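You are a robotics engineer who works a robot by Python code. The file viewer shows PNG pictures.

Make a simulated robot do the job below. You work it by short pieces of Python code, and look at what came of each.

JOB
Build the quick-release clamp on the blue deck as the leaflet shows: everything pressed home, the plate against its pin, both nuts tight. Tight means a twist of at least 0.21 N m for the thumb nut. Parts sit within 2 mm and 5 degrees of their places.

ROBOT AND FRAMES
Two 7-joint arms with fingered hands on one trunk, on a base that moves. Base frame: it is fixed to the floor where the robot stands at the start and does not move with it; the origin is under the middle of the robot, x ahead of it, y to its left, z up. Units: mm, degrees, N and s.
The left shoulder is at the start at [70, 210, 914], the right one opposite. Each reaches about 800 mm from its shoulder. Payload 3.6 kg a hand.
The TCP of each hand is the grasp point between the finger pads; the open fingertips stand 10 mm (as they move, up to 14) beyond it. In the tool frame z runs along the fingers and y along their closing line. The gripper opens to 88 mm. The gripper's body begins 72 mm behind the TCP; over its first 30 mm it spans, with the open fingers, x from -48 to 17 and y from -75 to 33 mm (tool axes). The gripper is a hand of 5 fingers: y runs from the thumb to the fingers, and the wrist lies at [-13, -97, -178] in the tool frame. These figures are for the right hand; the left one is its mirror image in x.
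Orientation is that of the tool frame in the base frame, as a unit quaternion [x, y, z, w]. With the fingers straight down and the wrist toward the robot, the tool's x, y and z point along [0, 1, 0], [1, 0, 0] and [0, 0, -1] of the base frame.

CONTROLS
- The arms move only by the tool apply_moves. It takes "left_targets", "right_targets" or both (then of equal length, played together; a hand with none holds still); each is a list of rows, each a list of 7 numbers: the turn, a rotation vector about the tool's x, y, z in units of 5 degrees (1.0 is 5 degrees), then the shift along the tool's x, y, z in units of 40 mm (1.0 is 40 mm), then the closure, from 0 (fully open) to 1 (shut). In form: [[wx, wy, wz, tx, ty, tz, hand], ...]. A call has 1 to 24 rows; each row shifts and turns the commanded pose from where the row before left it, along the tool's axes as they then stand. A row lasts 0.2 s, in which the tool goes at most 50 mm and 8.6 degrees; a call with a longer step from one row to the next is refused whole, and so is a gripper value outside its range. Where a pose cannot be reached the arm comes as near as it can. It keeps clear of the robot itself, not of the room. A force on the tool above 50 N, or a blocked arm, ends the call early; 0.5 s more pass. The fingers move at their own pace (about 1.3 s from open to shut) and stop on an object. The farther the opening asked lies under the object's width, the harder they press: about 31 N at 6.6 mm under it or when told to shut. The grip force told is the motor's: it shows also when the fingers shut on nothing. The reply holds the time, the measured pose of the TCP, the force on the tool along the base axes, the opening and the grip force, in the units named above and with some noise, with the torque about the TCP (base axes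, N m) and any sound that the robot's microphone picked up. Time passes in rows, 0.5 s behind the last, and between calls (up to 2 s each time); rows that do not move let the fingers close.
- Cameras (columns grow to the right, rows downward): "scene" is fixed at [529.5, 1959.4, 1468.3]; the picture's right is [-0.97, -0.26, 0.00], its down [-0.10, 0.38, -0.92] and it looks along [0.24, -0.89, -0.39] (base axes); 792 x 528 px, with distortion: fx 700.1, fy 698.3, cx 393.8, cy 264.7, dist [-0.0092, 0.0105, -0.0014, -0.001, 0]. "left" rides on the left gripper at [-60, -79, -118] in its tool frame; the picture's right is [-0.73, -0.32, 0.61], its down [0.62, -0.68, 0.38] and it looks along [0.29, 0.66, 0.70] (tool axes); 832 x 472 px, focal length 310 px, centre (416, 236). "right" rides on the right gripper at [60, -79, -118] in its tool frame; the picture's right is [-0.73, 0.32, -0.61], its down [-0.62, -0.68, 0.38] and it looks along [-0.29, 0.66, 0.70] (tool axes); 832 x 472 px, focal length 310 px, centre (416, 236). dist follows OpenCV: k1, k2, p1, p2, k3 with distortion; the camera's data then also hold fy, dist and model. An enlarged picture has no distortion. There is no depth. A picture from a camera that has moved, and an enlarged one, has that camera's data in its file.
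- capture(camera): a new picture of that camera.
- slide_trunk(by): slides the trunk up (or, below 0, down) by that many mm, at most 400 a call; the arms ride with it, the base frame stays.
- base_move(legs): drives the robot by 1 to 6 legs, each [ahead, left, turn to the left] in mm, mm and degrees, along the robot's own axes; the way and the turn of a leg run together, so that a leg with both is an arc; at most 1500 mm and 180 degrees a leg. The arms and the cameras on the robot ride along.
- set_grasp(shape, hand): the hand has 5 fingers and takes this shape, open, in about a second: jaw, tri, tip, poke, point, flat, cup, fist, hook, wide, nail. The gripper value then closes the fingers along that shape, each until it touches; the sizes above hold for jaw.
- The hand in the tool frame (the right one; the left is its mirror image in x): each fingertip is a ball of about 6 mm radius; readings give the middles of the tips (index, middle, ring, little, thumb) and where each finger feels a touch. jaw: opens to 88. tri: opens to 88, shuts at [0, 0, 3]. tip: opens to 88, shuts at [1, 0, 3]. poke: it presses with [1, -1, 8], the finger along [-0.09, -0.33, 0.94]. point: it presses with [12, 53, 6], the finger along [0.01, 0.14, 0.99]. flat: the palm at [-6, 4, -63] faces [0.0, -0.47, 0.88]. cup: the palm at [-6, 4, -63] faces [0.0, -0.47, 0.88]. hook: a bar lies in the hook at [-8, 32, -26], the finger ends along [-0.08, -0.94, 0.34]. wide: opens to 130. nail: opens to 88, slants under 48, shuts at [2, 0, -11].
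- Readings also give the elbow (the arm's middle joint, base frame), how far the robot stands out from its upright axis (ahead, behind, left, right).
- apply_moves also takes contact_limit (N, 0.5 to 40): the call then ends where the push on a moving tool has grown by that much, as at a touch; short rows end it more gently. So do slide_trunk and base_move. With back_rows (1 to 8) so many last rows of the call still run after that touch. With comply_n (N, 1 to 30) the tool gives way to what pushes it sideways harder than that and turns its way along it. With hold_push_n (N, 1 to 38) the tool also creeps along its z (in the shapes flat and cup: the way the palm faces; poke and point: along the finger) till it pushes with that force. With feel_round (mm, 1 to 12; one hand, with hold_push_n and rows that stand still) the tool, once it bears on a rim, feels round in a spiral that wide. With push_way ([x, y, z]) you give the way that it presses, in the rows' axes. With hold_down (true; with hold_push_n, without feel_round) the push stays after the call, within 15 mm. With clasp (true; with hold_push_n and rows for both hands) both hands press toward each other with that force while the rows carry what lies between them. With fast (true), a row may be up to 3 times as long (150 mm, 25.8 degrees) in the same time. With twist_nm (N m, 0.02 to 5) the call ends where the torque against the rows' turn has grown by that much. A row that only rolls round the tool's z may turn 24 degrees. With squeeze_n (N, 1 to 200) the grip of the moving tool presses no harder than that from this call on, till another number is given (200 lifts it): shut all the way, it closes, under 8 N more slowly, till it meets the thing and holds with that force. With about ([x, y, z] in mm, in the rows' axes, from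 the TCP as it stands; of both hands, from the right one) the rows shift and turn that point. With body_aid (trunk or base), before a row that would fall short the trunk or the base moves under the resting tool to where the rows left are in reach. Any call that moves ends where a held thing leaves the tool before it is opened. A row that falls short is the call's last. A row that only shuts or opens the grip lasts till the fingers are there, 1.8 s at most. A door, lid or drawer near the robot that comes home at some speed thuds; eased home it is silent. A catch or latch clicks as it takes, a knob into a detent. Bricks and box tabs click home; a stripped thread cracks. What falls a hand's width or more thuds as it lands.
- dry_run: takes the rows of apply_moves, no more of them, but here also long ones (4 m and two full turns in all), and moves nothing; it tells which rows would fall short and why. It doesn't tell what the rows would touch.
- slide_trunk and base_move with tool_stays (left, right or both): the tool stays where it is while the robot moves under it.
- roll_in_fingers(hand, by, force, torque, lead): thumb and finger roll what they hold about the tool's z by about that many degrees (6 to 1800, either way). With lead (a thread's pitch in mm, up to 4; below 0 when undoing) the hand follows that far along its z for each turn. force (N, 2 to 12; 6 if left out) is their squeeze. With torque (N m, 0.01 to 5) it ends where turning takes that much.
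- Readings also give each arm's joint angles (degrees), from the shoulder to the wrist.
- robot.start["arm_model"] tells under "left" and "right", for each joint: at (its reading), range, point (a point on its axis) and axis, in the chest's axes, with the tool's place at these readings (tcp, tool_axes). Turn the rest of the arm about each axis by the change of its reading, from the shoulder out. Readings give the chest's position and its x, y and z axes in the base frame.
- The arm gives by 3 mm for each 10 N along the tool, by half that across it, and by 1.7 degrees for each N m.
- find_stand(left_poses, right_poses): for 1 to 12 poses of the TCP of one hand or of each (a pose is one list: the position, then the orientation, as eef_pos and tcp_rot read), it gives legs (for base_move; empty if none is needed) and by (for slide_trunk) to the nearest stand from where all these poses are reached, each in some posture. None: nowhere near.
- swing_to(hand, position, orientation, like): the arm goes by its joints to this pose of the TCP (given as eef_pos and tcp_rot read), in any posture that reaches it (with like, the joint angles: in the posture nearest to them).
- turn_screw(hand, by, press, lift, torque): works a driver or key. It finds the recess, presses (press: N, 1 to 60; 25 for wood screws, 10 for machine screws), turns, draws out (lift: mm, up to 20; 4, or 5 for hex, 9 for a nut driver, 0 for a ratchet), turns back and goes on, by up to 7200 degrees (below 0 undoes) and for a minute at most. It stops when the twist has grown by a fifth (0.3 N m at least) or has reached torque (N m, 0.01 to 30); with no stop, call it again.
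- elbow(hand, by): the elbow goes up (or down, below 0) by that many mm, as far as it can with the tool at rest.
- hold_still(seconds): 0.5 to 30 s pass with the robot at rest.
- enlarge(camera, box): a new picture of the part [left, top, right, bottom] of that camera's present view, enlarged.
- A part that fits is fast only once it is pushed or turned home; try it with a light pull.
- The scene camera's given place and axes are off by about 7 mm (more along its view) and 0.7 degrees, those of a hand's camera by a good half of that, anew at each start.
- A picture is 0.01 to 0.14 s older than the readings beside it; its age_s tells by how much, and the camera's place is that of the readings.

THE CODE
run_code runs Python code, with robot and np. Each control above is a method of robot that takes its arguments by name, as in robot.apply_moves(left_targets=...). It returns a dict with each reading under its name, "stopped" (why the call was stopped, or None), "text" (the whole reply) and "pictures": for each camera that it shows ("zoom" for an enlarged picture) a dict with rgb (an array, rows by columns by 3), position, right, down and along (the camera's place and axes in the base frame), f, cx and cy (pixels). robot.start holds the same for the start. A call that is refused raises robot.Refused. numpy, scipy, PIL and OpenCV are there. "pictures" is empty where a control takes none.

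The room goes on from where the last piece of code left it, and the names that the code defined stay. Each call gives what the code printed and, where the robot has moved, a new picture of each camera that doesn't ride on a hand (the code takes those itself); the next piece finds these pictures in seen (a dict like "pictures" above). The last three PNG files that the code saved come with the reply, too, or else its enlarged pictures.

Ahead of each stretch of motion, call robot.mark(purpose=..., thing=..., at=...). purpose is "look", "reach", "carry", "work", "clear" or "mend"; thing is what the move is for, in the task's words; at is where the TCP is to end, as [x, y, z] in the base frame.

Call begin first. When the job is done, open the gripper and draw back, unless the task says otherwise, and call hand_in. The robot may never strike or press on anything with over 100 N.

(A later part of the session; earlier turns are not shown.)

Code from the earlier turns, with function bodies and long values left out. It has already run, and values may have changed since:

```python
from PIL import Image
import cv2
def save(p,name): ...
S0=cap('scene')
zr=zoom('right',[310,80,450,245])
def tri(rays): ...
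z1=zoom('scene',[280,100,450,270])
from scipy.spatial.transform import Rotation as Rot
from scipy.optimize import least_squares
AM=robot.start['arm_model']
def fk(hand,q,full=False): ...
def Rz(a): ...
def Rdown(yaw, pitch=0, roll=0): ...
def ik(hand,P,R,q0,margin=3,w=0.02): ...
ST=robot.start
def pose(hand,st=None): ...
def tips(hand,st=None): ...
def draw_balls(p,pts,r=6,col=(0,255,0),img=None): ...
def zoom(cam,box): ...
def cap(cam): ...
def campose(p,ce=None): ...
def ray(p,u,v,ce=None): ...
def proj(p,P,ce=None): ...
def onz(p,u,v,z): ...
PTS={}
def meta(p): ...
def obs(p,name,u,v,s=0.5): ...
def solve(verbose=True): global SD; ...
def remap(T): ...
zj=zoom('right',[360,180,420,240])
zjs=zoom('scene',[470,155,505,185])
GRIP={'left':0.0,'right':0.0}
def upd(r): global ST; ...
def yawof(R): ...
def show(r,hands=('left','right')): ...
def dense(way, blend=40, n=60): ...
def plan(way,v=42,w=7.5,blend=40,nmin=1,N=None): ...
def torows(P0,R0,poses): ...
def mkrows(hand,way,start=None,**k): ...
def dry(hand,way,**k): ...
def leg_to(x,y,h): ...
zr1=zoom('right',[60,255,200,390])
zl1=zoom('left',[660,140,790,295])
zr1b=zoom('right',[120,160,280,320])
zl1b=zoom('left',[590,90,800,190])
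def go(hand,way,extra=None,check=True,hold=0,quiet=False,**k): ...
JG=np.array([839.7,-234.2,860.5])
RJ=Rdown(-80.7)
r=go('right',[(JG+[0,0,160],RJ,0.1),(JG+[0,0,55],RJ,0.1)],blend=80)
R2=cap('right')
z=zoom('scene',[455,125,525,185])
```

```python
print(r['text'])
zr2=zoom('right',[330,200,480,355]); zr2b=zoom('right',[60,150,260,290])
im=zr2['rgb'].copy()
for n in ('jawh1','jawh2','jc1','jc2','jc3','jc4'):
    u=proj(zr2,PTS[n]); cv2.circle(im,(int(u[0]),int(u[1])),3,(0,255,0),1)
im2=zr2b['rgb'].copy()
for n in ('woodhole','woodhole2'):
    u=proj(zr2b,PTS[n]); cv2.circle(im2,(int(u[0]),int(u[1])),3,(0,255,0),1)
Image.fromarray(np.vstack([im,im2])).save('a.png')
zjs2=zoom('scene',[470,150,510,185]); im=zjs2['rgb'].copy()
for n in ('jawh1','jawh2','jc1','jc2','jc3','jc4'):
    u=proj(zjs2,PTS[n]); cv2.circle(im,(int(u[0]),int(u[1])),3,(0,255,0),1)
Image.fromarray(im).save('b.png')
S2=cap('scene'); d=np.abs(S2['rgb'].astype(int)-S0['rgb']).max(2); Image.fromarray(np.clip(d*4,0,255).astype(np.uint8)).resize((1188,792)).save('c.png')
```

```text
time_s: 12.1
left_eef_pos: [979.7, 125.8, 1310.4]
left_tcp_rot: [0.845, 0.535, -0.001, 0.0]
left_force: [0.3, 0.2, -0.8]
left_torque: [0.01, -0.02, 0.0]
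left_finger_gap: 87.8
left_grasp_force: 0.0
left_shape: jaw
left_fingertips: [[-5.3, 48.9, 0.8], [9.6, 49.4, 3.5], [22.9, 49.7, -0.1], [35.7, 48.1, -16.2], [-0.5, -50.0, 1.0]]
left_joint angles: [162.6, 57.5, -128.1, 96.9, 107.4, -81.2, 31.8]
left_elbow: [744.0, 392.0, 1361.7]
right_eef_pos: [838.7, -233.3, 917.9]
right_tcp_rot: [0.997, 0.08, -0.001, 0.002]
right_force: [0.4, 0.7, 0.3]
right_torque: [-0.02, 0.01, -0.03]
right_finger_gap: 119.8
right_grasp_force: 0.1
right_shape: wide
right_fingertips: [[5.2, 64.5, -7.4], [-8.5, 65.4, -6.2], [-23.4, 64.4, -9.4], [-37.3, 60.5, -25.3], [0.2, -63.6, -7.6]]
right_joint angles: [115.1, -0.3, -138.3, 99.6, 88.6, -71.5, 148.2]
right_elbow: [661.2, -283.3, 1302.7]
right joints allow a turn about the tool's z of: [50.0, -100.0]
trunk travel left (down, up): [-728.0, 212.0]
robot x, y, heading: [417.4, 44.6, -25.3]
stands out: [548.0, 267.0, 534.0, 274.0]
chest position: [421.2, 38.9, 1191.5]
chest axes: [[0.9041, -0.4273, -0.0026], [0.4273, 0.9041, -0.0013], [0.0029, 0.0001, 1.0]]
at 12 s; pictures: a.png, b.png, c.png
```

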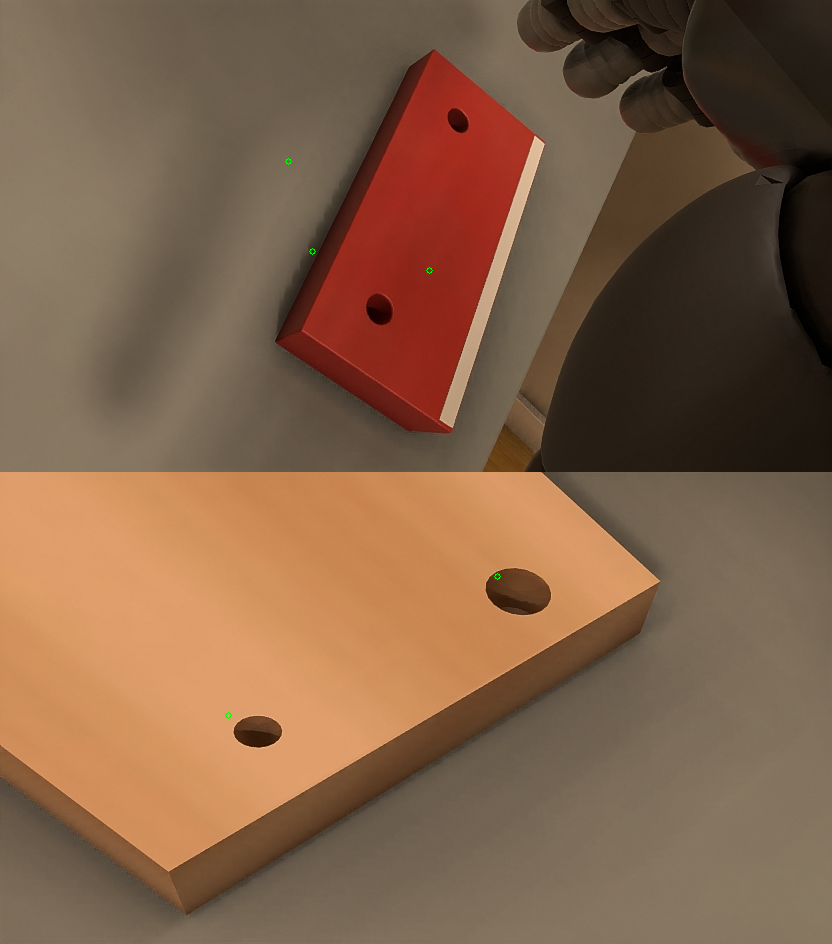

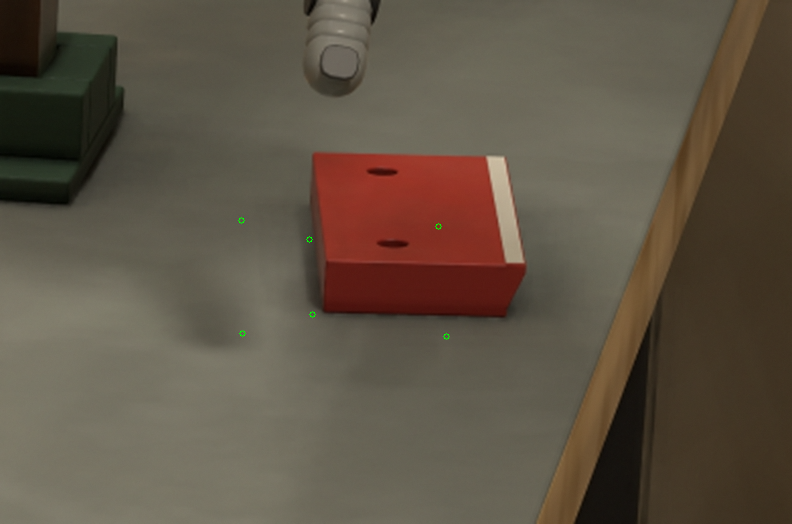

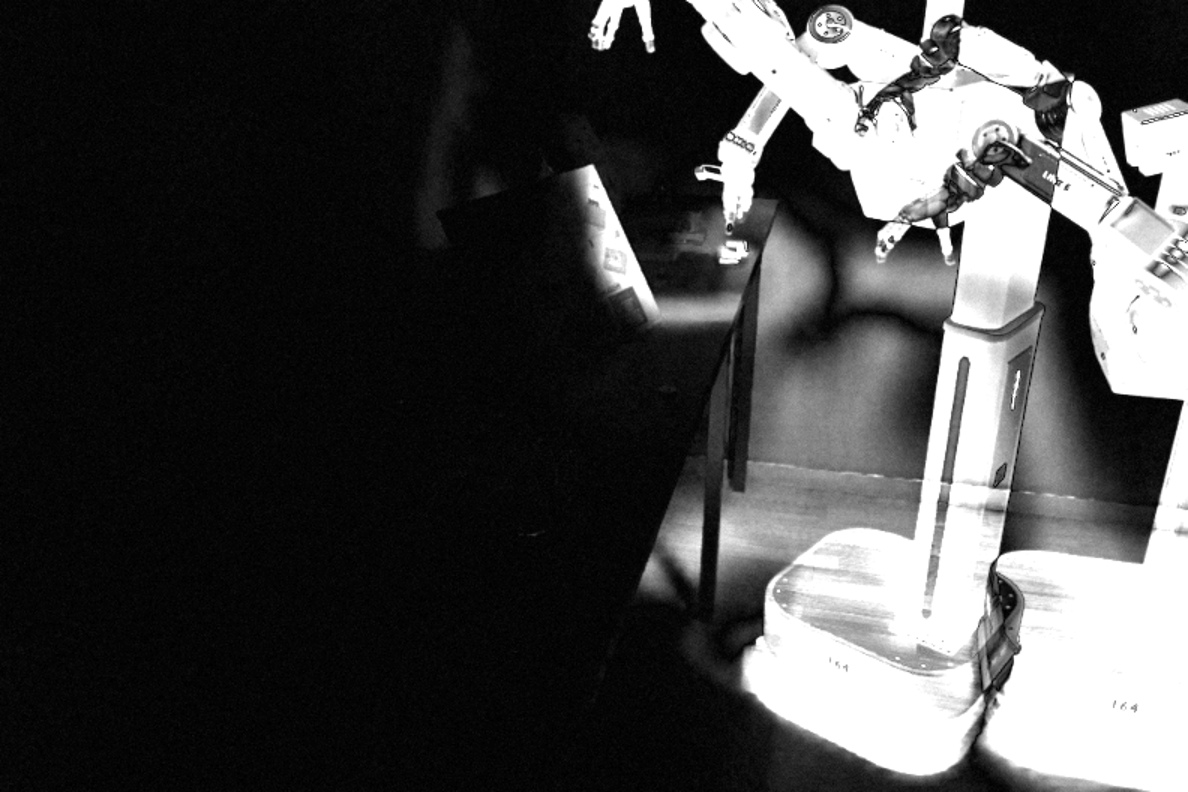

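```python
obs(zr2b,'woodhole',518.5,591.5-472,.5);obs(zr2b,'woodhole2',258,731.5-472,.5)
for n,a,b in [('Jh1',(379,309),(393,243.5)),('Jh2',(457.5,120),(382.5,171.5)),('Jc1',(301.5,330.5),(326,262)),('Jc2',(433.5,49.5),(313,153)),('Jc3',(545,142),(506,156.5)),('Jc4',(452,432),(526,264))]:
    obs(zr2,n,*a,.4);obs(zjs2,n,*b,.7)
obs(zjs2,tips('right')[4],336,66,.8)
solve()
```

```text
scene [-0.4, -0.58, -0.51, -2.99, -6.7, 9.38] sd [0.07, 0.08, 0.12, 3.41, 2.75, 3.62]
left [-0.38, 0.64, 0.18, -1.76, 2.89, 7.86] sd [0.17, 0.12, 0.11, 0.62, 0.72, 1.3]
right [-0.19, 0.04, 0.05, 1.43, -4.99, 1.99] sd [0.1, 0.07, 0.04, 0.48, 0.55, 1.0]
Jc1 [ 838.1 -247.1  862.9] sd [0.6 0.9 1. ] res [0.1, 0.4]
Jc2 [ 854.8 -333.8  863.5] sd [0.5 1.4 1.2] res [0.0, 0.1]
Jc3 [ 812.9 -342.5  863.4] sd [0.6 1.3 1.1] res [0.1, 0.4]
Jc4 [ 796.2 -254.9  863.5] sd [0.6 0.9 0.9] res [0.0, 0.0]
Jh1 [ 826.5 -264.1  863.2] sd [0.6 0.9 1. ] res [0.0, 0.1]
Jh2 [ 837.6 -322.6  863.3] sd [0.5 1.2 1.1] res [0.1, 0.3]
jawh1 [ 834.5 -203.8  863.1] sd [0.6 0.8 0.9] res [0.3, 0.3, 0.2]
jawh2 [ 844.3 -262.9  863.2] sd [0.6 0.8 0.9] res [0.3, 0.2, 0.2]
jc1 [ 846.8 -187.   862.5] sd [0.7 0.8 0.9] res [0.1, 0.2, 0.2]
jc2 [ 861.2 -275.2  863. ] sd [0.6 0.8 0.9] res [0.1, 0.2, 0.2]
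jc3 [ 818.9 -282.3  863.1] sd [0.6 0.8 0.9] res [0.1, 0.2, 0.1]
jc4 [ 804.5 -194.4  863.2] sd [0.6 0.8 0.8] res [0.1, 0.1, 0.1]
level [941.9 -44.7 867.5] sd [0.8 1.  1. ] res [0.1, 0.3, 0.1]
lf_br [885.3 209.8 854. ] sd [1.9 1.9 1.8] res [1.9, 2.1]
lf_hole1 [1109.6  536.7 1062.4] sd [2.1 1.9 1.6] res [0.1, 0.2]
lf_level [941.2 311.  899. ] sd [1.6 1.5 1.2] res [0.2, 0.3]
lf_tl [1149.5  567.1 1113.9] sd [2.5 2.3 1.9] res [0.7, 1.0]
woodc1 [1162.3 -232.8  870. ] sd [1.1 1.2 1.6] res [0.3, 0.7, 0.3]
woodc2 [1159.6 -163.6  869.8] sd [1.1 1.2 1.6] res [0.1, 0.4, 0.6]
woodhole [ 952.1 -224.   868.9] sd [0.6 0.9 0.9] res [0.3, 0.2, 0.2, 0.0, 0.3]
woodhole2 [ 950.8 -188.1  868.9] sd [0.6 0.9 0.9] res [0.4, 0.2, 0.0, 0.2, 0.3]
fixed res [0.4, 0.2, 0.6, 0.3, 0.7, 0.4, 0.6, 1.2, 0.3, 0.3, 0.6, 1.1, 0.8]
at 12 s; pictures: none, as the robot has not moved
```

```python
JG=np.array([830.4,-293.7,860.6]); RJ=Rdown(-79.2)
robot.mark(purpose='reach',thing='red jaw',at=JG.tolist())
r=go('right',[(JG+[0,0,35],RJ,0.18),(JG+[0,0,1],RJ,0.18)],blend=20,v=22); print(r['right_fingertips'])
z=zoom('right',[300,160,540,460]); zr3=z
Image.fromarray(draw_balls(z,tips('right'))).save('a.png')
z=zoom('scene',[470,140,515,180]); 
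Image.fromarray(draw_balls(z,tips('right'))).save('b.png')
```

```text
t 13.7 stopped: None
  right [ 830.9 -293.3  860.1] yaw -79.33 z [-0.003, 0.006, -1.0] F [0.6, 0.1, 0.5] T [-0.01, 0.0, -0.02] gap 106.9 gf 0.1 q [104, 12, -137, 98, 72, -73, 146]
    right joints allow a turn about the tool's z of : [60.0, -100.0]
[[5.1, 59.1, -2.3], [-9.1, 58.3, -2.0], [-23.5, 59.1, -4.5], [-36.5, 56.9, -23.2], [0.1, -58.7, -4.1]]
at 14 s; pictures: scene, a.png, b.png
```

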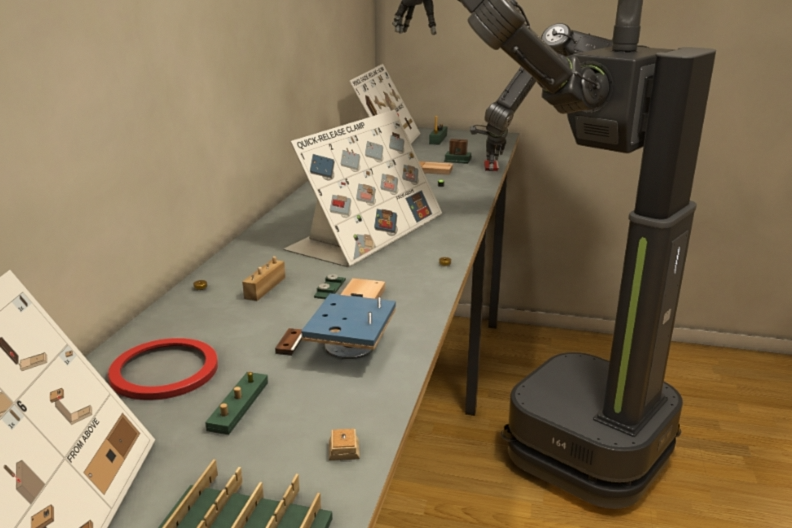

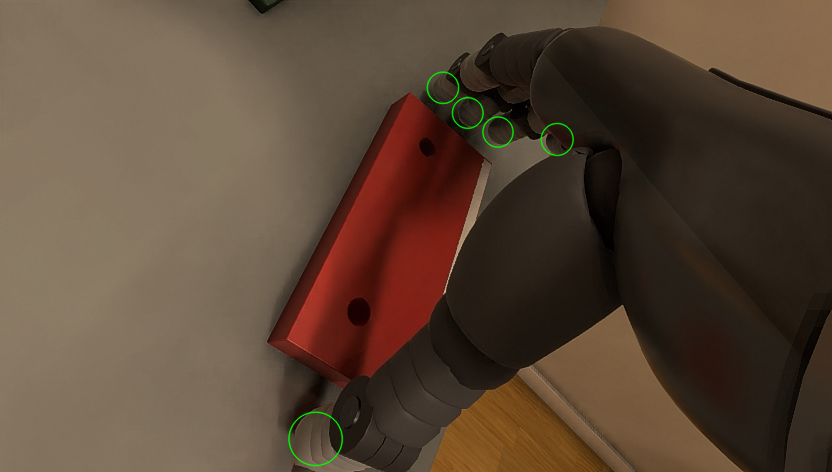

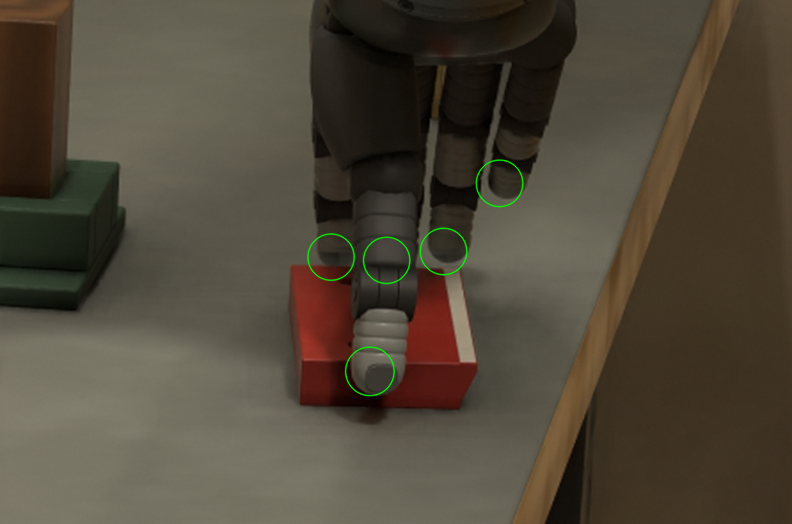

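```python
def pnp(pics_pts,x0,flat=False,prior=None):
    # pics_pts: list of (pic, model xyz, u, v); x0: (t, rotvec deg)
    def f(x):
        R=Rot.from_rotvec(np.radians(x[3:])).as_matrix(); out=[]
        for p,m,u,v in pics_pts:
            X=R@np.array(m,float)+x[:3]; o,d=ray(p,u,v); out+=list(np.cross(X-o,d))
        if flat: out+=list(R[:2,2]*1000)
        if prior: out+=list(prior(x[:3],R))
        return np.array(out)
    s=least_squares(f,np.array(x0,float)); return s.x[:3],Rot.from_rotvec(np.radians(s.x[3:])).as_matrix(),np.abs(f(s.x)).max()
# jaw model: origin between the holes on the top face, +x toward the white strip, y along
t,R,e=pnp([(zr3,(0,-29.8,0),359,312),(zr3,(0,29.8,0),427,147),(zr3,(-14.6,-44.5,0),292,356-8),(zr3,(-14.6,44.5,0),410,93),(zr3,(28,44.5,0),492,162)],[832,-293,863,0,0,190],flat=True); print(t,np.degrees(np.arctan2(R[1,0],R[0,0])),e)
print(onz(zr3,359,312,863.2),onz(zr3,427,147,863.2))
def grip(hand,g,n=1,**k):
    r=upd(robot.apply_moves(**{hand+'_targets':[[0,0,0,0,0,0,g]]*n},**k)); GRIP[hand]=g; show(r,(hand,)); print('  tips',r[hand+'_fingertips']); return r
r=grip('right',1.0,squeeze_n=24)
z=zoom('right',[300,160,540,460]); zr4=z
Image.fromarray(draw_balls(z,tips('right'))).save('a.png')
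z=zoom('scene',[470,140,515,180]); 
Image.fromarray(draw_balls(z,tips('right'))).save('b.png')
```

```text
[ 832.  -293.2  863.1] -168.00080473097364 0.918283341309234
[ 826.9 -264.   863.2] [ 838.3 -322.3  863.2]
t 15.2 stopped: None
  right [ 830.7 -293.9  862.3] yaw -79.33 z [0.001, 0.006, -1.0] F [0.6, 0.7, 3.5] T [0.21, 0.0, -0.01] gap 86.3 gf 24.2 q [104, 12, -137, 99, 72, -73, 146]
    left_mean force : [-0.02, 0.11, -0.22]
    right_mean force : [0.07, 0.19, 0.85]
    right_touch : [[4.6, 43.7, 0.4], [-9.0, 44.8, 5.0], [-23.0, 44.8, 0.5], None, [0.0, -46.2, 0.0]]
    right joints allow a turn about the tool's z of : [60.0, -100.0]
  tips [[5.4, 49.1, 3.4], [-8.3, 48.0, 4.6], [-23.3, 48.1, -0.2], [-36.2, 44.0, -13.4], [0.1, -49.9, 0.7]]
at 15 s; pictures: scene, a.png, b.png
```

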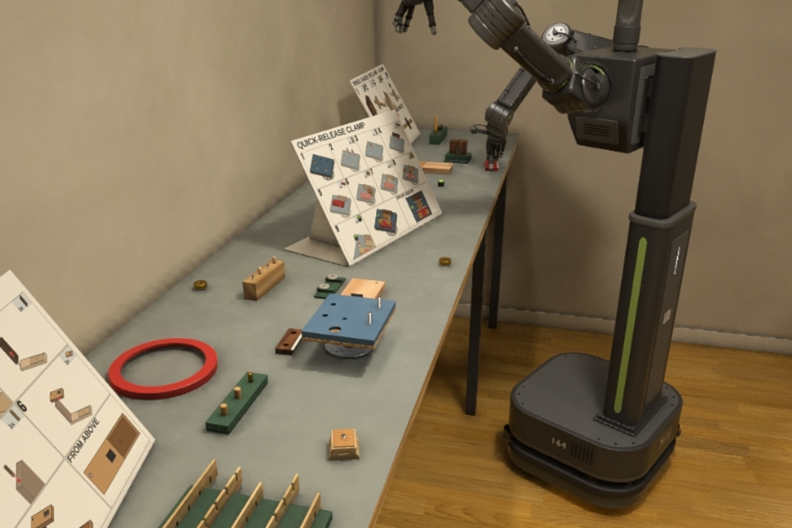

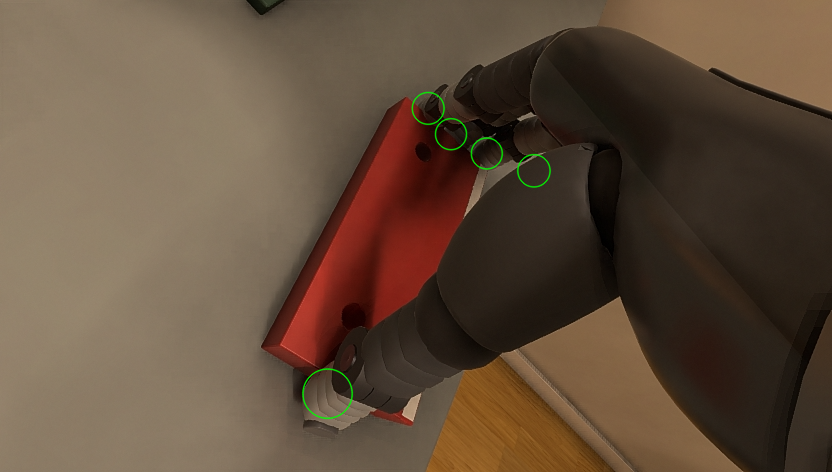

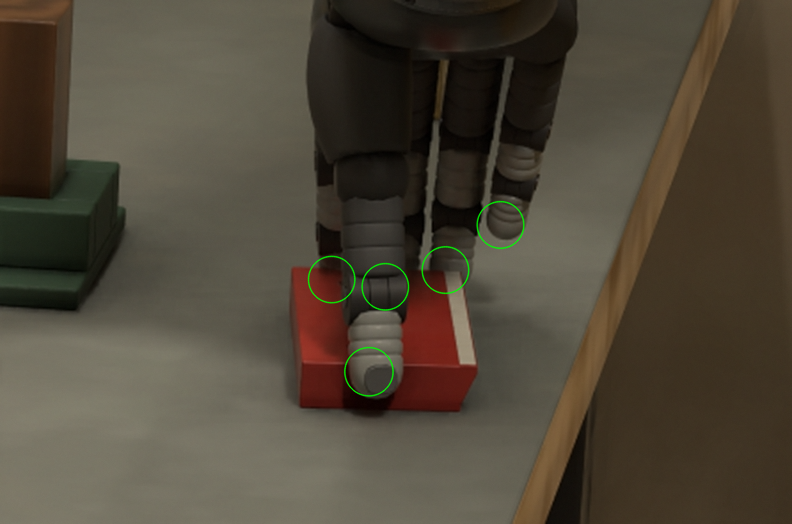

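```python
def relpose(x,y,z,yaw):
    c=np.array(ST['chest position']); h=ST['robot x, y, heading'][2]
    P=Rz(h)@np.array([x,y,0]); return np.array([c[0]+P[0],c[1]+P[1],z]),Rdown(yaw+h)
P,R=pose('right')
Pc,Rc=relpose(430,-170,1085,20)
print(Pc)
way=[(P+[0,0,70],R),(Pc,Rc)]
print(dry('right',way,blend=40,v=35)['text'])
def margin(hand,q):
    rg=np.array(AM[hand]['range']); return np.minimum(q-rg[:,0],rg[:,1]-q)
def simpath(hand,way,q=None,chest=None,head=None,start=None):
    c=np.array(ST['chest position']) if chest is None else np.array(chest); h=ST['robot x, y, heading'][2] if head is None else head
    q=np.array(ST[hand+'_joint angles']) if q is None else np.array(q)
    for w in way:
        q,e1,e2=ik(hand,Rz(-h)@(np.array(w[0])-c),Rz(-h)@w[1],q)
        print(np.array(w[0]),'yaw %.0f'%yawof(w[1]),q.round().astype(int).tolist(),'err %.1f %.1f'%(e1,e2),'min margin %.0f'%margin(hand,q).min())
    return q
q=simpath('right',way)
print('at deck')
C=(470,950,1192)
q=simpath('right',[((900,780,1085),Rdown(20)),((850,720,1010),Rdown(50)),((855,920,980),Rdown(91)),((855,920,920),Rdown(91))],q,C,1.7)
q=simpath('left',[((1000,1198,1000),Rdown(0)),((1000,1198,880),Rdown(0)),((940,944,930),Rdown(0)),((940,900,930),Rdown(0)),((1000,960,860),Rdown(0)),((800,1250,870),Rdown(20)),((900,880,930),Rdown(0))],None,C,1.7)
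```

```text
[ 735.3 -297.  1085. ]
every row is in reach
right fingertips at the last pose, as now bent (base frame): [[783.0, -297.0, 1080.0], [781.0, -311.0, 1079.0], [780.0, -325.0, 1083.0], [775.0, -338.0, 1097.0], [685.0, -294.0, 1081.0]]
[ 830.7 -293.9  932.3] yaw -79 [112, 15, -134, 103, 78, -77, 141] err 0.0 0.0 min margin 4
[ 735.3 -297.  1085. ] yaw -5 [137, 60, -127, 135, 79, -56, 58] err 0.0 0.0 min margin 9
at deck
[ 900  780 1085] yaw 20 [138, 63, -127, 136, 78, -58, 58] err 0.0 0.0 min margin 8
[ 850  720 1010] yaw 50 [132, 89, -133, 137, 90, -52, -1] err 0.0 0.0 min margin 7
[855 920 980] yaw 91 [106, 43, -115, 123, 105, -36, -20] err 0.0 0.0 min margin 21
[855 920 920] yaw 91 [100, 41, -120, 120, 97, -30, -19] err 0.0 0.0 min margin 24
[1000 1198 1000] yaw 0 [121, 53, -132, 114, 63, -49, 70] err 0.0 0.0 min margin 15
[1000 1198  880] yaw 0 [102, 51, -131, 108, 42, -43, 84] err 0.0 0.0 min margin 16
[940 944 930] yaw 0 [101, 14, -117, 112, 52, -71, 109] err 0.0 0.0 min margin 10
[940 900 930] yaw 0 [99, 6, -115, 106, 54, -73, 109] err 0.0 0.0 min margin 8
[1000  960  860] yaw 0 [92, 13, -122, 96, 46, -60, 104] err 0.0 0.0 min margin 21
[ 800 1250  870] yaw 20 [88, 82, -127, 141, 20, -67, 99] err 15.2 2.9 min margin 3
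[900 880 930] yaw 0 [99, 2, -114, 110, 54, -78, 116] err 0.0 0.0 min margin 3
at 15 s; pictures: scene
```

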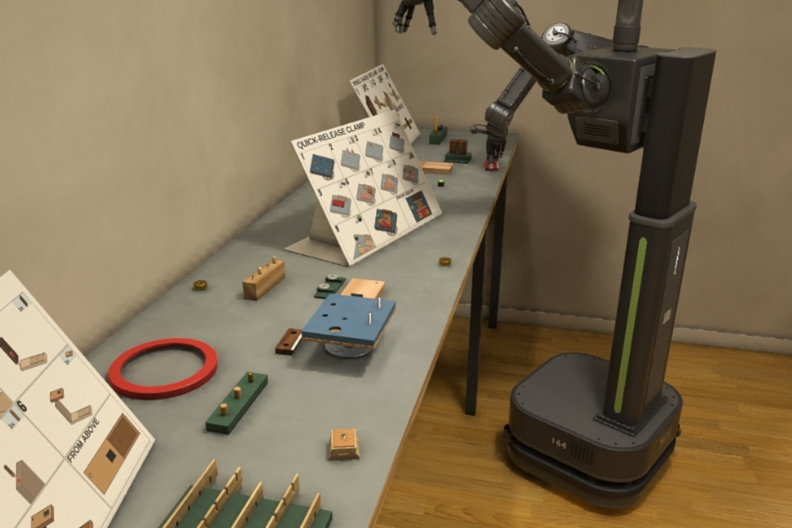

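```python
bl=onz(z1,348,512,851); print('leaflet bl',bl,'tr',PTS['lf_br']+PTS['lf_tl']-bl)
P,R=pose('right')
Pc,Rc=relpose(465,-250,1060,35)
way=[(P+[0,0,70],R),(Pc,Rc)]
q=simpath('right',way)
robot.mark(purpose='carry',thing='red jaw',at=[856,920,922])
r=go('right',way,blend=40,v=35); print(r['right_fingertips'])
z=zoom('right',[300,160,540,460]); zr5=z
Image.fromarray(np.vstack([zr4['rgb'],z['rgb']])).save('a.png')
for i in range(4):
    rr=robot.hold_still(seconds=0.5); print(rr['right_eef_pos'],rr['right_tcp_rot'],rr['left_eef_pos'],rr['chest position'],cap('right')['position'])
upd(rr);
```

```text
leaflet bl [1009.2  605.9  851. ] tr [1025.6  171.  1117. ]
[ 830.7 -293.9  932.3] yaw -79 [112, 15, -134, 103, 78, -77, 141] err 0.0 0.0 min margin 4
[ 732.8 -384.2 1060. ] yaw 10 [125, 74, -120, 121, 92, -52, 12] err 0.0 0.0 min margin 23
t 16.3 stopped: stopped in row 4 (right hand): the held thing left the tool; the commanded pose is now the measured one
  right [ 829.  -296.2  899.8] yaw -79.09 z [0.002, 0.002, -1.0] F [0.3, 0.7, -0.4] T [0.02, 0.02, 0.01] gap 28.7 gf 0.2 q [108, 14, -135, 102, 74, -76, 144]
    right joints allow a turn about the tool's z of : [50.0, -90.0]
    stopped in row 4 (right hand) : the held thing left the tool; the commanded pose is now the measured one
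[[5.2, 33.2, 2.9], [-8.9, 27.4, 2.8], [-23.1, 37.1, -0.4], [-35.4, 32.2, -9.9], [0.5, -9.1, 1.3]]
[828.8, -295.9, 899.6] [0.996, 0.094, 0.001, 0.0] [979.3, 125.0, 1310.5] [420.5, 39.3, 1191.3] [ 871.9 -205.7 1017.1]
[828.7, -295.8, 899.6] [0.996, 0.094, 0.001, 0.0] [979.1, 125.0, 1310.6] [420.5, 39.4, 1191.4] [ 871.8 -205.6 1017.1]
[828.7, -295.8, 899.6] [0.996, 0.094, 0.001, 0.0] [979.1, 125.0, 1310.6] [420.5, 39.4, 1191.4] [ 871.8 -205.6 1017.1]
[828.7, -295.8, 899.6] [0.996, 0.094, 0.001, 0.0] [979.1, 125.0, 1310.6] [420.5, 39.4, 1191.4] [ 871.8 -205.6 1017.1]
at 19 s; pictures: scene, a.png
```

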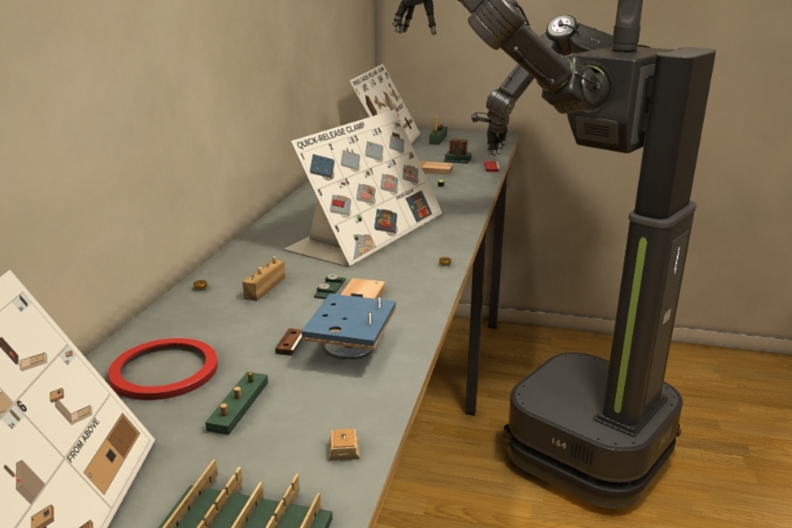

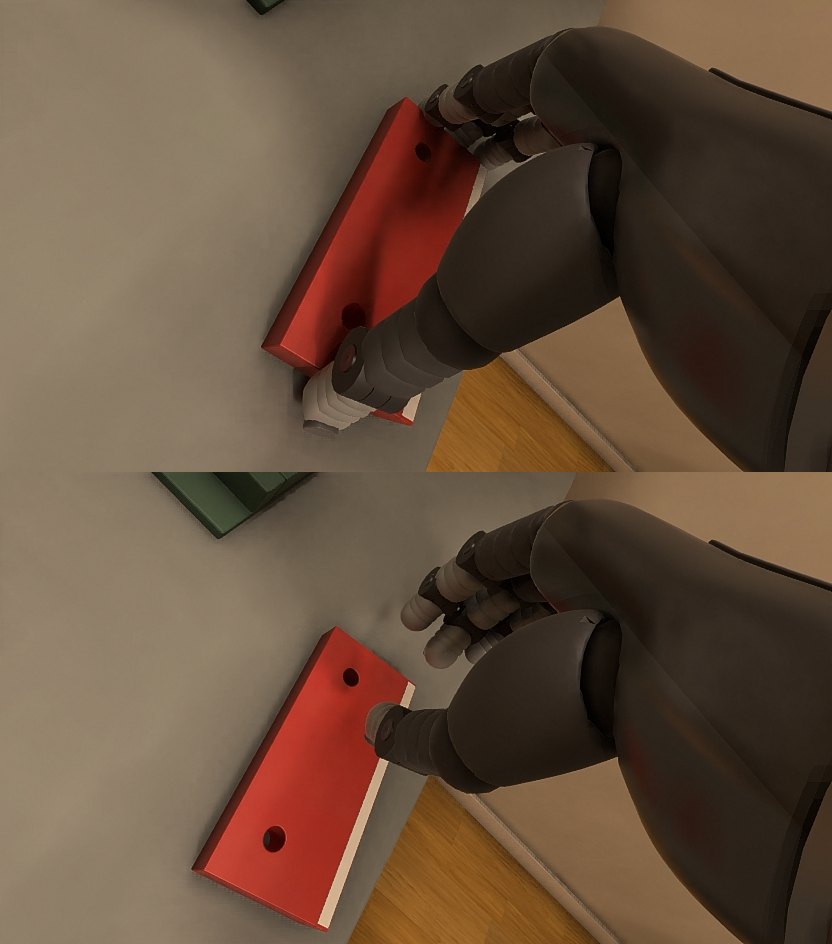

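```python
zr6=zoom('right',[290,215,460,435]); zs6=zoom('scene',[470,140,515,180])
save(zr6,'a.png'); Image.fromarray(draw_balls(zs6,tips('right'))).save('b.png')
print(ST['right_fingertips'])
```

```text
[[5.5, 4.6, 2.8], [-9.3, 1.6, 2.5], [-22.5, 3.2, 0.7], [-35.5, 33.7, -10.5], [-1.3, 5.0, 0.2]]
at 19 s; pictures: a.png, b.png
```

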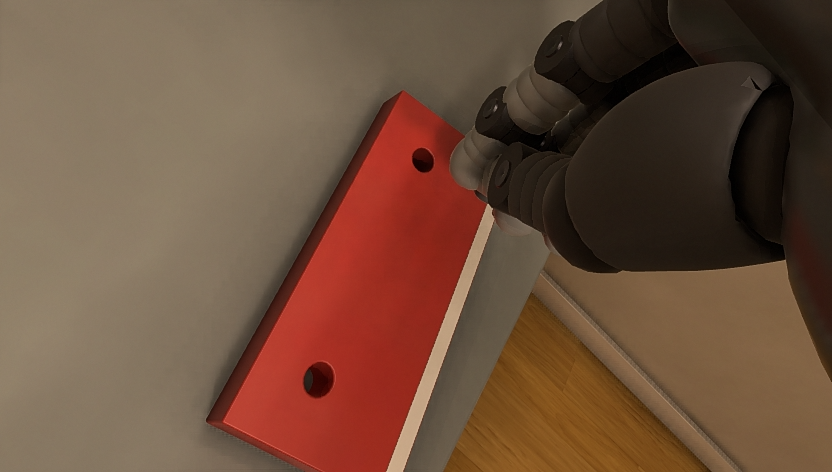

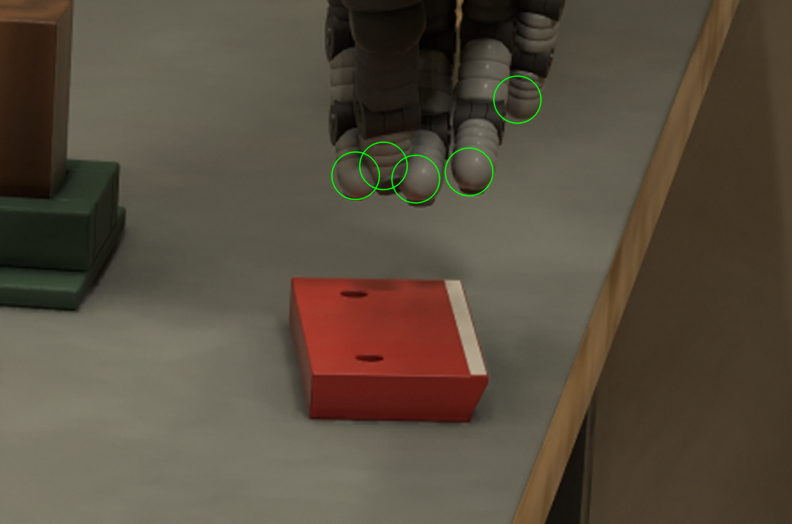

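```python
for n,a,b in [('Kh1',(318.5,379.5),(369.5,358)),('Kh2',(423,160.5),(354,294)),('Kc1',(222,424),(312.5,375)),('Kc2',(402,91),(292.5,279))]:
    print(n,tri([ray(zr6,*a),ray(zs6,*b)]),onz(zr6,*a,863))
print(tri([ray(zr6,206,420),ray(zs6,310,417.5)]))
h1=onz(zr6,318.5,379.5,862.8);h2=onz(zr6,423,160.5,862.8); d=h1-h2; ang=np.degrees(np.arctan2(d[1],d[0])); print(ang,np.linalg.norm(d))
ex=np.array([np.cos(np.radians(ang-90)),np.sin(np.radians(ang-90)),0])
ctr=(h1+h2)/2-6.8*ex; print(ctr)
JG=ctr-5.5*ex; JG[2]=860.0; RJ=Rdown(ang-180,pitch=-2.5)
robot.mark(purpose='mend',thing='red jaw',at=JG.tolist())
P,R=pose('right')
rows=mkrows('right',[(JG+[0,0,25],RJ,0.22)],N=6)
rows=[rw[:6]+[0.22] for rw in rows]+[[0,0,0,0,0,0,0.22]]
r=upd(robot.apply_moves(right_targets=rows)); GRIP['right']=0.22; show(r,('right',)); print(r['right_fingertips'])
```

```text
Kh1 (array([ 822.5, -253.3,  862.9]), [0.1515215002641175, 0.15152150026391548]) [ 822.4 -253.3  863. ]
Kh2 (array([ 835.1, -311.8,  863. ]), [0.10748709567999143, 0.10748709568004758]) [ 834.9 -311.8  863. ]
Kc1 (array([ 833.7, -235.5,  862.5]), [0.3963742089006864, 0.3963742089008746]) [ 833.4 -235.5  863. ]
Kc2 (array([ 852.5, -322.9,  862.7]), [0.027047707852480323, 0.027047707852410337]) [ 852.6 -322.7  863. ]
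(array([ 833.9, -235.9,  851.5]), [0.22091541926679795, 0.2209154192669612])
102.1347007553573 59.914230086036
[ 821.9 -284.1  862.8]
t 20.9 stopped: None
  right [ 816.2 -284.3  885.4] yaw -77.60 z [0.01, -0.035, -0.999] F [1.0, -0.5, 0.2] T [-0.01, -0.01, -0.01] gap 101.2 gf 0.0 q [107, 12, -136, 105, 71, -77, 148]
    right joints allow a turn about the tool's z of : [60.0, -100.0]
[[4.9, 56.0, -1.2], [-9.4, 56.7, -0.1], [-22.8, 57.2, -3.7], [-35.4, 54.3, -21.1], [0.2, -56.4, -1.9]]
at 21 s; pictures: scene
```

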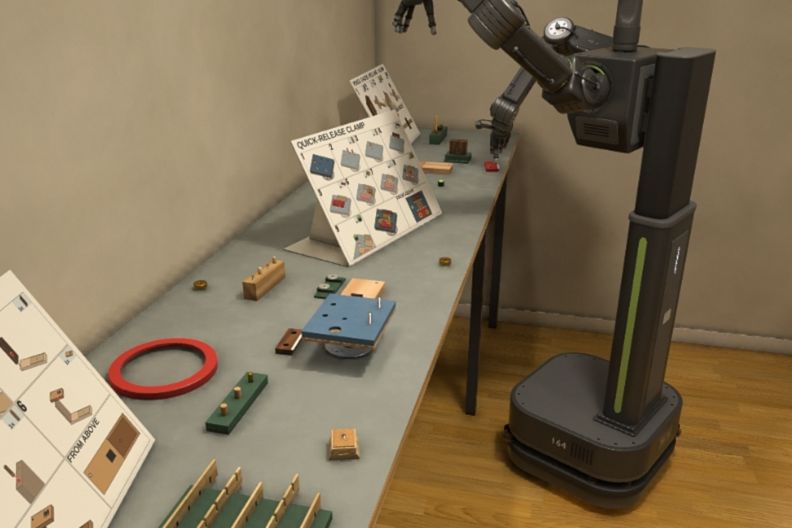

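```python
JG[2]=859.6
r=go('right',[(JG,RJ,0.24)],v=10); print(tips('right'))
z=zoom('scene',[472,145,512,180]); a=draw_balls(z,tips('right'))
r=grip('right',0.38,squeeze_n=22); print(tips('right'))
z=zoom('scene',[472,145,512,180]); b=draw_balls(z,tips('right'))
Image.fromarray(np.vstack([a,b])).save('b.png')
zr4=zoom('right',[300,160,540,460]); Image.fromarray(draw_balls(zr4,tips('right'))).save('a.png')
```

```text
t 22.1 stopped: None
  right [ 815.8 -284.3  859.7] yaw -77.94 z [0.011, -0.045, -0.999] F [0.2, -0.3, -0.1] T [0.01, 0.02, 0.0] gap 99.7 gf 0.0 q [103, 10, -138, 102, 69, -76, 150]
    right joints allow a turn about the tool's z of : [60.0, -100.0]
[[ 832.1 -336.6  862.2]
 [ 818.2 -341.1  862.6]
 [ 805.2 -343.1  865. ]
 [ 791.1 -343.2  882.5]
 [ 804.8 -229.7  857.7]]
t 23.4 stopped: None
  right [ 818.8 -284.5  861.1] yaw -77.94 z [0.013, -0.047, -0.999] F [0.7, 1.0, 4.4] T [-0.09, -0.06, 0.01] gap 87.2 gf 21.7 q [103, 10, -138, 102, 69, -76, 151]
    left_mean force : [-0.14, 0.11, 0.03]
    right_mean force : [-0.04, 0.54, 2.05]
    right_touch : [[5.6, 46.1, 0.6], [-9.6, 45.8, 2.9], None, None, [0.3, -43.4, -3.7]]
    right joints allow a turn about the tool's z of : [60.0, -100.0]
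  tips [[4.7, 50.0, 1.6], [-9.5, 49.2, 3.2], [-22.7, 46.2, 0.2], [-35.7, 46.1, -14.3], [0.2, -48.8, 2.3]]
[[ 833.8 -332.4  861.9]
 [ 819.8 -334.7  860.3]
 [ 806.2 -334.4  863.1]
 [ 793.3 -336.3  877.5]
 [ 808.8 -236.9  856.4]]
at 23 s; pictures: scene, b.png, a.png
```

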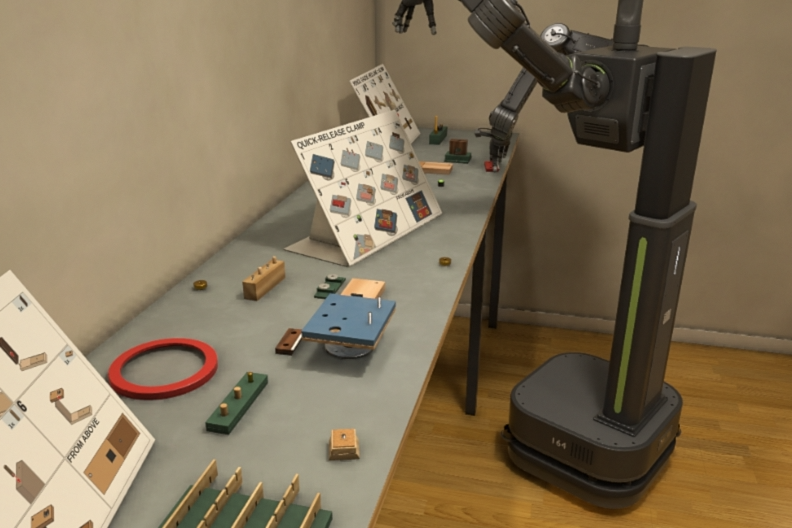

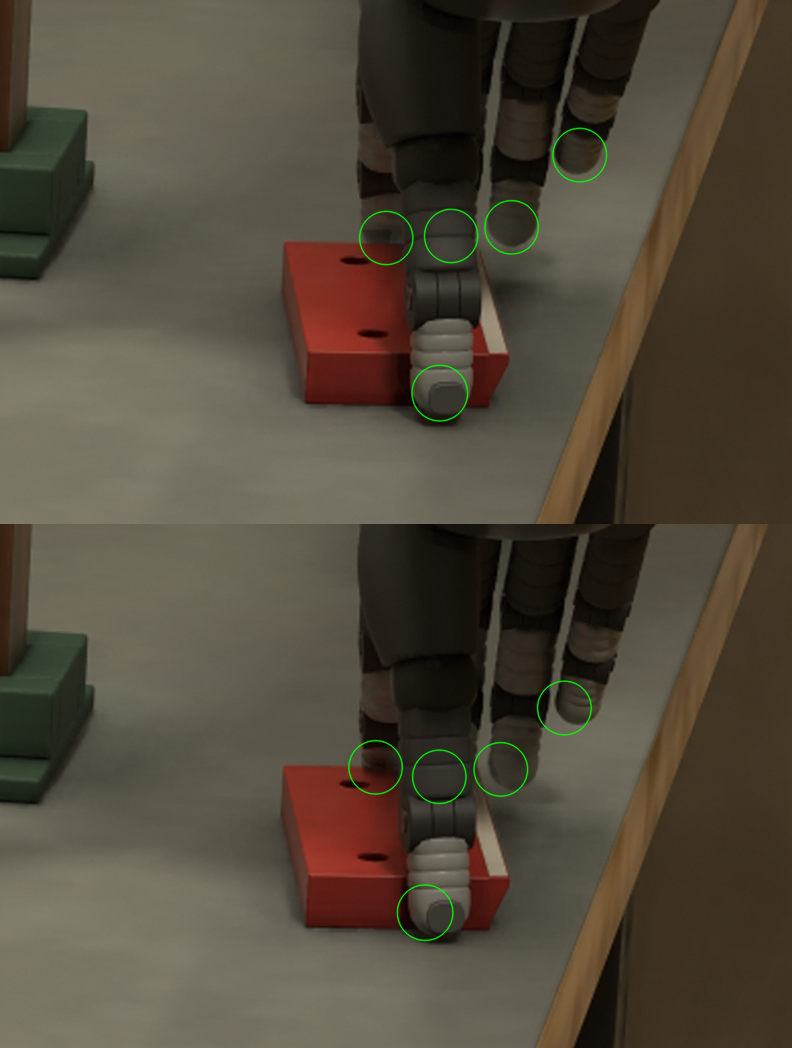

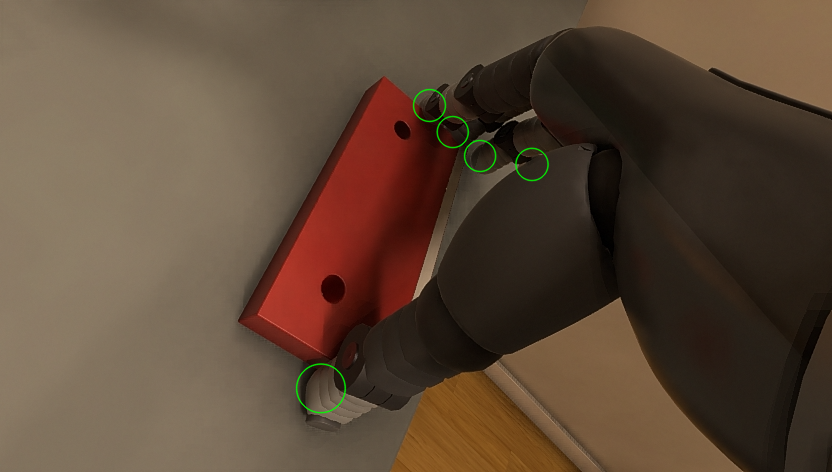

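```python
rows=[[0,0,0,0,0,0,0.28],[1.4/5,0,0,0,0,0.9/40,0.28],[0,0,0,0,0,0,0.28],[0,0,0,0,0,0,0.38]]
r=upd(robot.apply_moves(right_targets=rows,squeeze_n=20)); GRIP['right']=0.38; show(r,('right',)); print(r['right_fingertips']); print(tips('right'))
z=zoom('scene',[472,145,512,180]); b=draw_balls(z,tips('right'))
Image.fromarray(b).save('b.png')
zr4=zoom('right',[300,160,540,460]); Image.fromarray(draw_balls(zr4,tips('right'))).save('a.png')
```

```text
t 27.0 stopped: None
  right [ 817.3 -285.5  860.1] yaw -78.05 z [0.004, -0.02, -1.0] F [1.0, -1.2, 4.8] T [-0.05, -0.09, -0.02] gap 87.3 gf 17.5 q [103, 12, -137, 102, 69, -75, 149]
    left_mean force : [0.06, -0.2, -0.38]
    right_mean force : [0.14, -0.04, 1.61]
    right_touch : [[4.7, 46.2, -2.7], [-9.2, 45.7, 2.6], None, None, [0.3, -43.9, -4.3]]
    right joints allow a turn about the tool's z of : [60.0, -100.0]
[[5.1, 50.4, 2.2], [-9.0, 49.4, 2.8], [-23.1, 43.2, 0.5], [-34.9, 41.7, -13.3], [0.2, -48.8, 2.3]]
[[ 832.7 -333.8  858.9]
 [ 818.7 -335.7  858.3]
 [ 803.6 -332.5  860.5]
 [ 791.7 -333.3  874.2]
 [ 807.4 -237.8  856.8]]
at 27 s; pictures: scene, b.png, a.png
```

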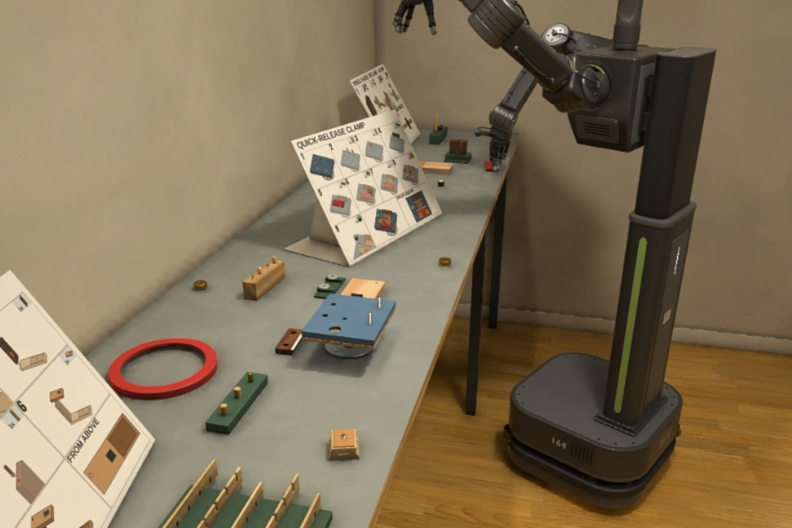

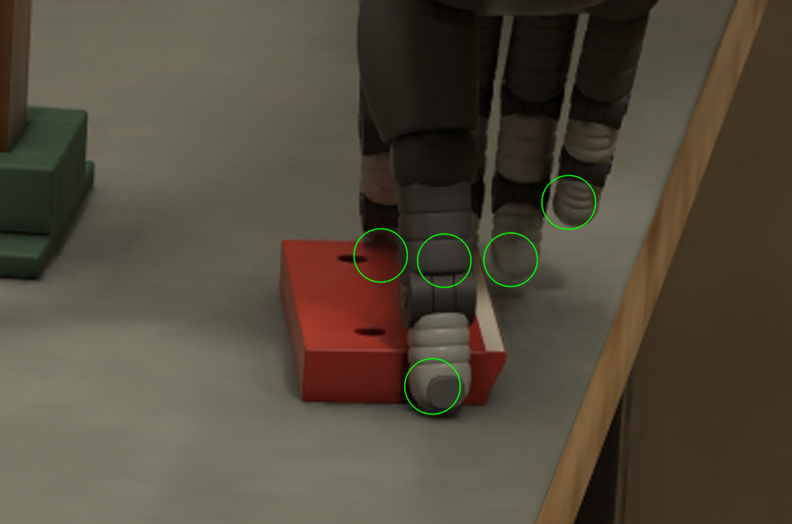

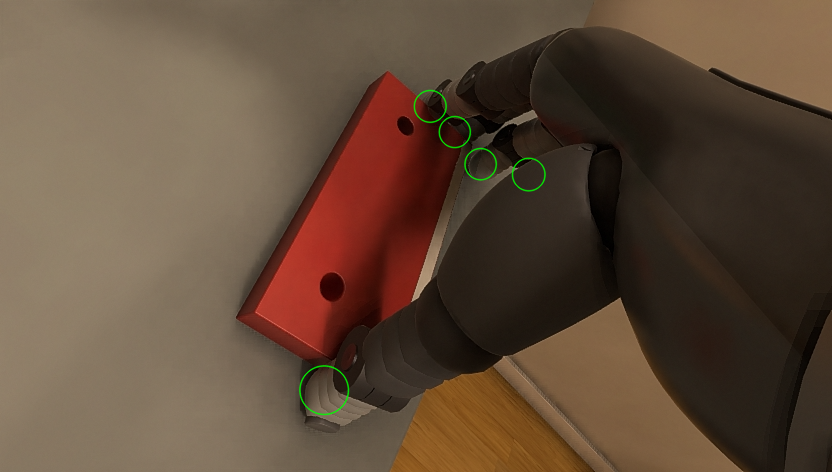

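```python
def blob(p,u,v,rad=30,dark=True,thr=None,ch=None):
    im=p['rgb'].astype(float); g=im.mean(2) if ch is None else im[...,ch]
    u0,v0=int(max(0,u-rad)),int(max(0,v-rad)); c=cv2.GaussianBlur(g[v0:int(v+rad),u0:int(u+rad)],(0,0),1.0)
    if not dark: c=255-c
    border=np.median(np.r_[c[0],c[-1],c[:,0],c[:,-1]]); lo=np.percentile(c,4)
    t=thr if thr is not None else (border*.6+lo*.4)
    m=(c<t).astype(np.uint8); n,lab,st,cen=cv2.connectedComponentsWithStats(m)
    if n<2: return None
    k=1+np.argmax(st[1:,4]/(1+np.linalg.norm(cen[1:]-[u-u0,v-v0],axis=1)/10))
    cnt=max(cv2.findContours((lab==k).astype(np.uint8),cv2.RETR_EXTERNAL,cv2.CHAIN_APPROX_NONE)[0],key=len)
    (x,y),(a,b),an=cv2.fitEllipse(cv2.convexHull(cnt) if len(cv2.convexHull(cnt))>=8 else cnt)
    return np.array([x+u0,y+v0,a,b])
def jawtrack():
    z=zoom('right',[300,160,540,460]); return z,blob(z,331,286,26,ch=0),blob(z,405,126,19,ch=0)
print(jawtrack()[1:])
robot.mark(purpose='carry',thing='red jaw',at=[856,920,922])
P,R=pose('right')
r=go('right',[(P+[0,0,22],R)],v=8); print(r['right_fingertips'])
print(jawtrack()[1:])
r=upd(robot.hold_still(seconds=3)); show(r,('right',))
z,a,b=jawtrack(); print(a,b)
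Image.fromarray(np.vstack([zr4['rgb'],z['rgb']])).save('a.png')
z=zoom('scene',[472,138,512,173]); save(z,'b.png')
```

```text
(array([344.7, 289.6,  48.4,  49.6]), array([405.3, 125.8,  14.6,  21.3]))
t 28.4 stopped: None
  right [ 816.9 -284.6  878.9] yaw -78.05 z [-0.0, -0.018, -1.0] F [-0.3, 0.2, 0.3] T [-0.01, 0.01, 0.02] gap 85.8 gf 20.4 q [106, 13, -136, 104, 71, -77, 148]
    right_touch : [[4.8, 44.2, 1.5], [-9.4, 45.3, 2.0], None, None, [0.3, -44.6, -2.9]]
    right joints allow a turn about the tool's z of : [60.0, -100.0]
[[4.6, 49.8, 1.5], [-8.8, 48.6, 4.3], [-23.1, 43.2, 0.5], [-35.6, 42.9, -12.5], [-0.5, -49.8, 1.1]]
(array([347.5, 291.4,  41.4,  65.7]), array([398.4, 131.1,  14.5,  20.6]))
t 31.4 stopped: None
  right [ 816.7 -284.4  880.2] yaw -78.05 z [0.0, -0.02, -1.0] F [-0.6, 0.3, -0.1] T [-0.02, 0.02, 0.01] gap 87.2 gf 20.0 q [106, 13, -136, 104, 71, -77, 148]
    left_mean force : [0.04, -0.05, 0.04]
    right_mean force : [-0.14, -0.02, -0.28]
    right_touch : [[5.6, 45.7, 0.1], [-9.2, 45.8, 3.0], None, None, [-0.6, -43.7, -3.0]]
[343.9 291.2  41.8  57.8] [400.4 128.8  14.9  20.1]
at 31 s; pictures: scene, a.png, b.png
```

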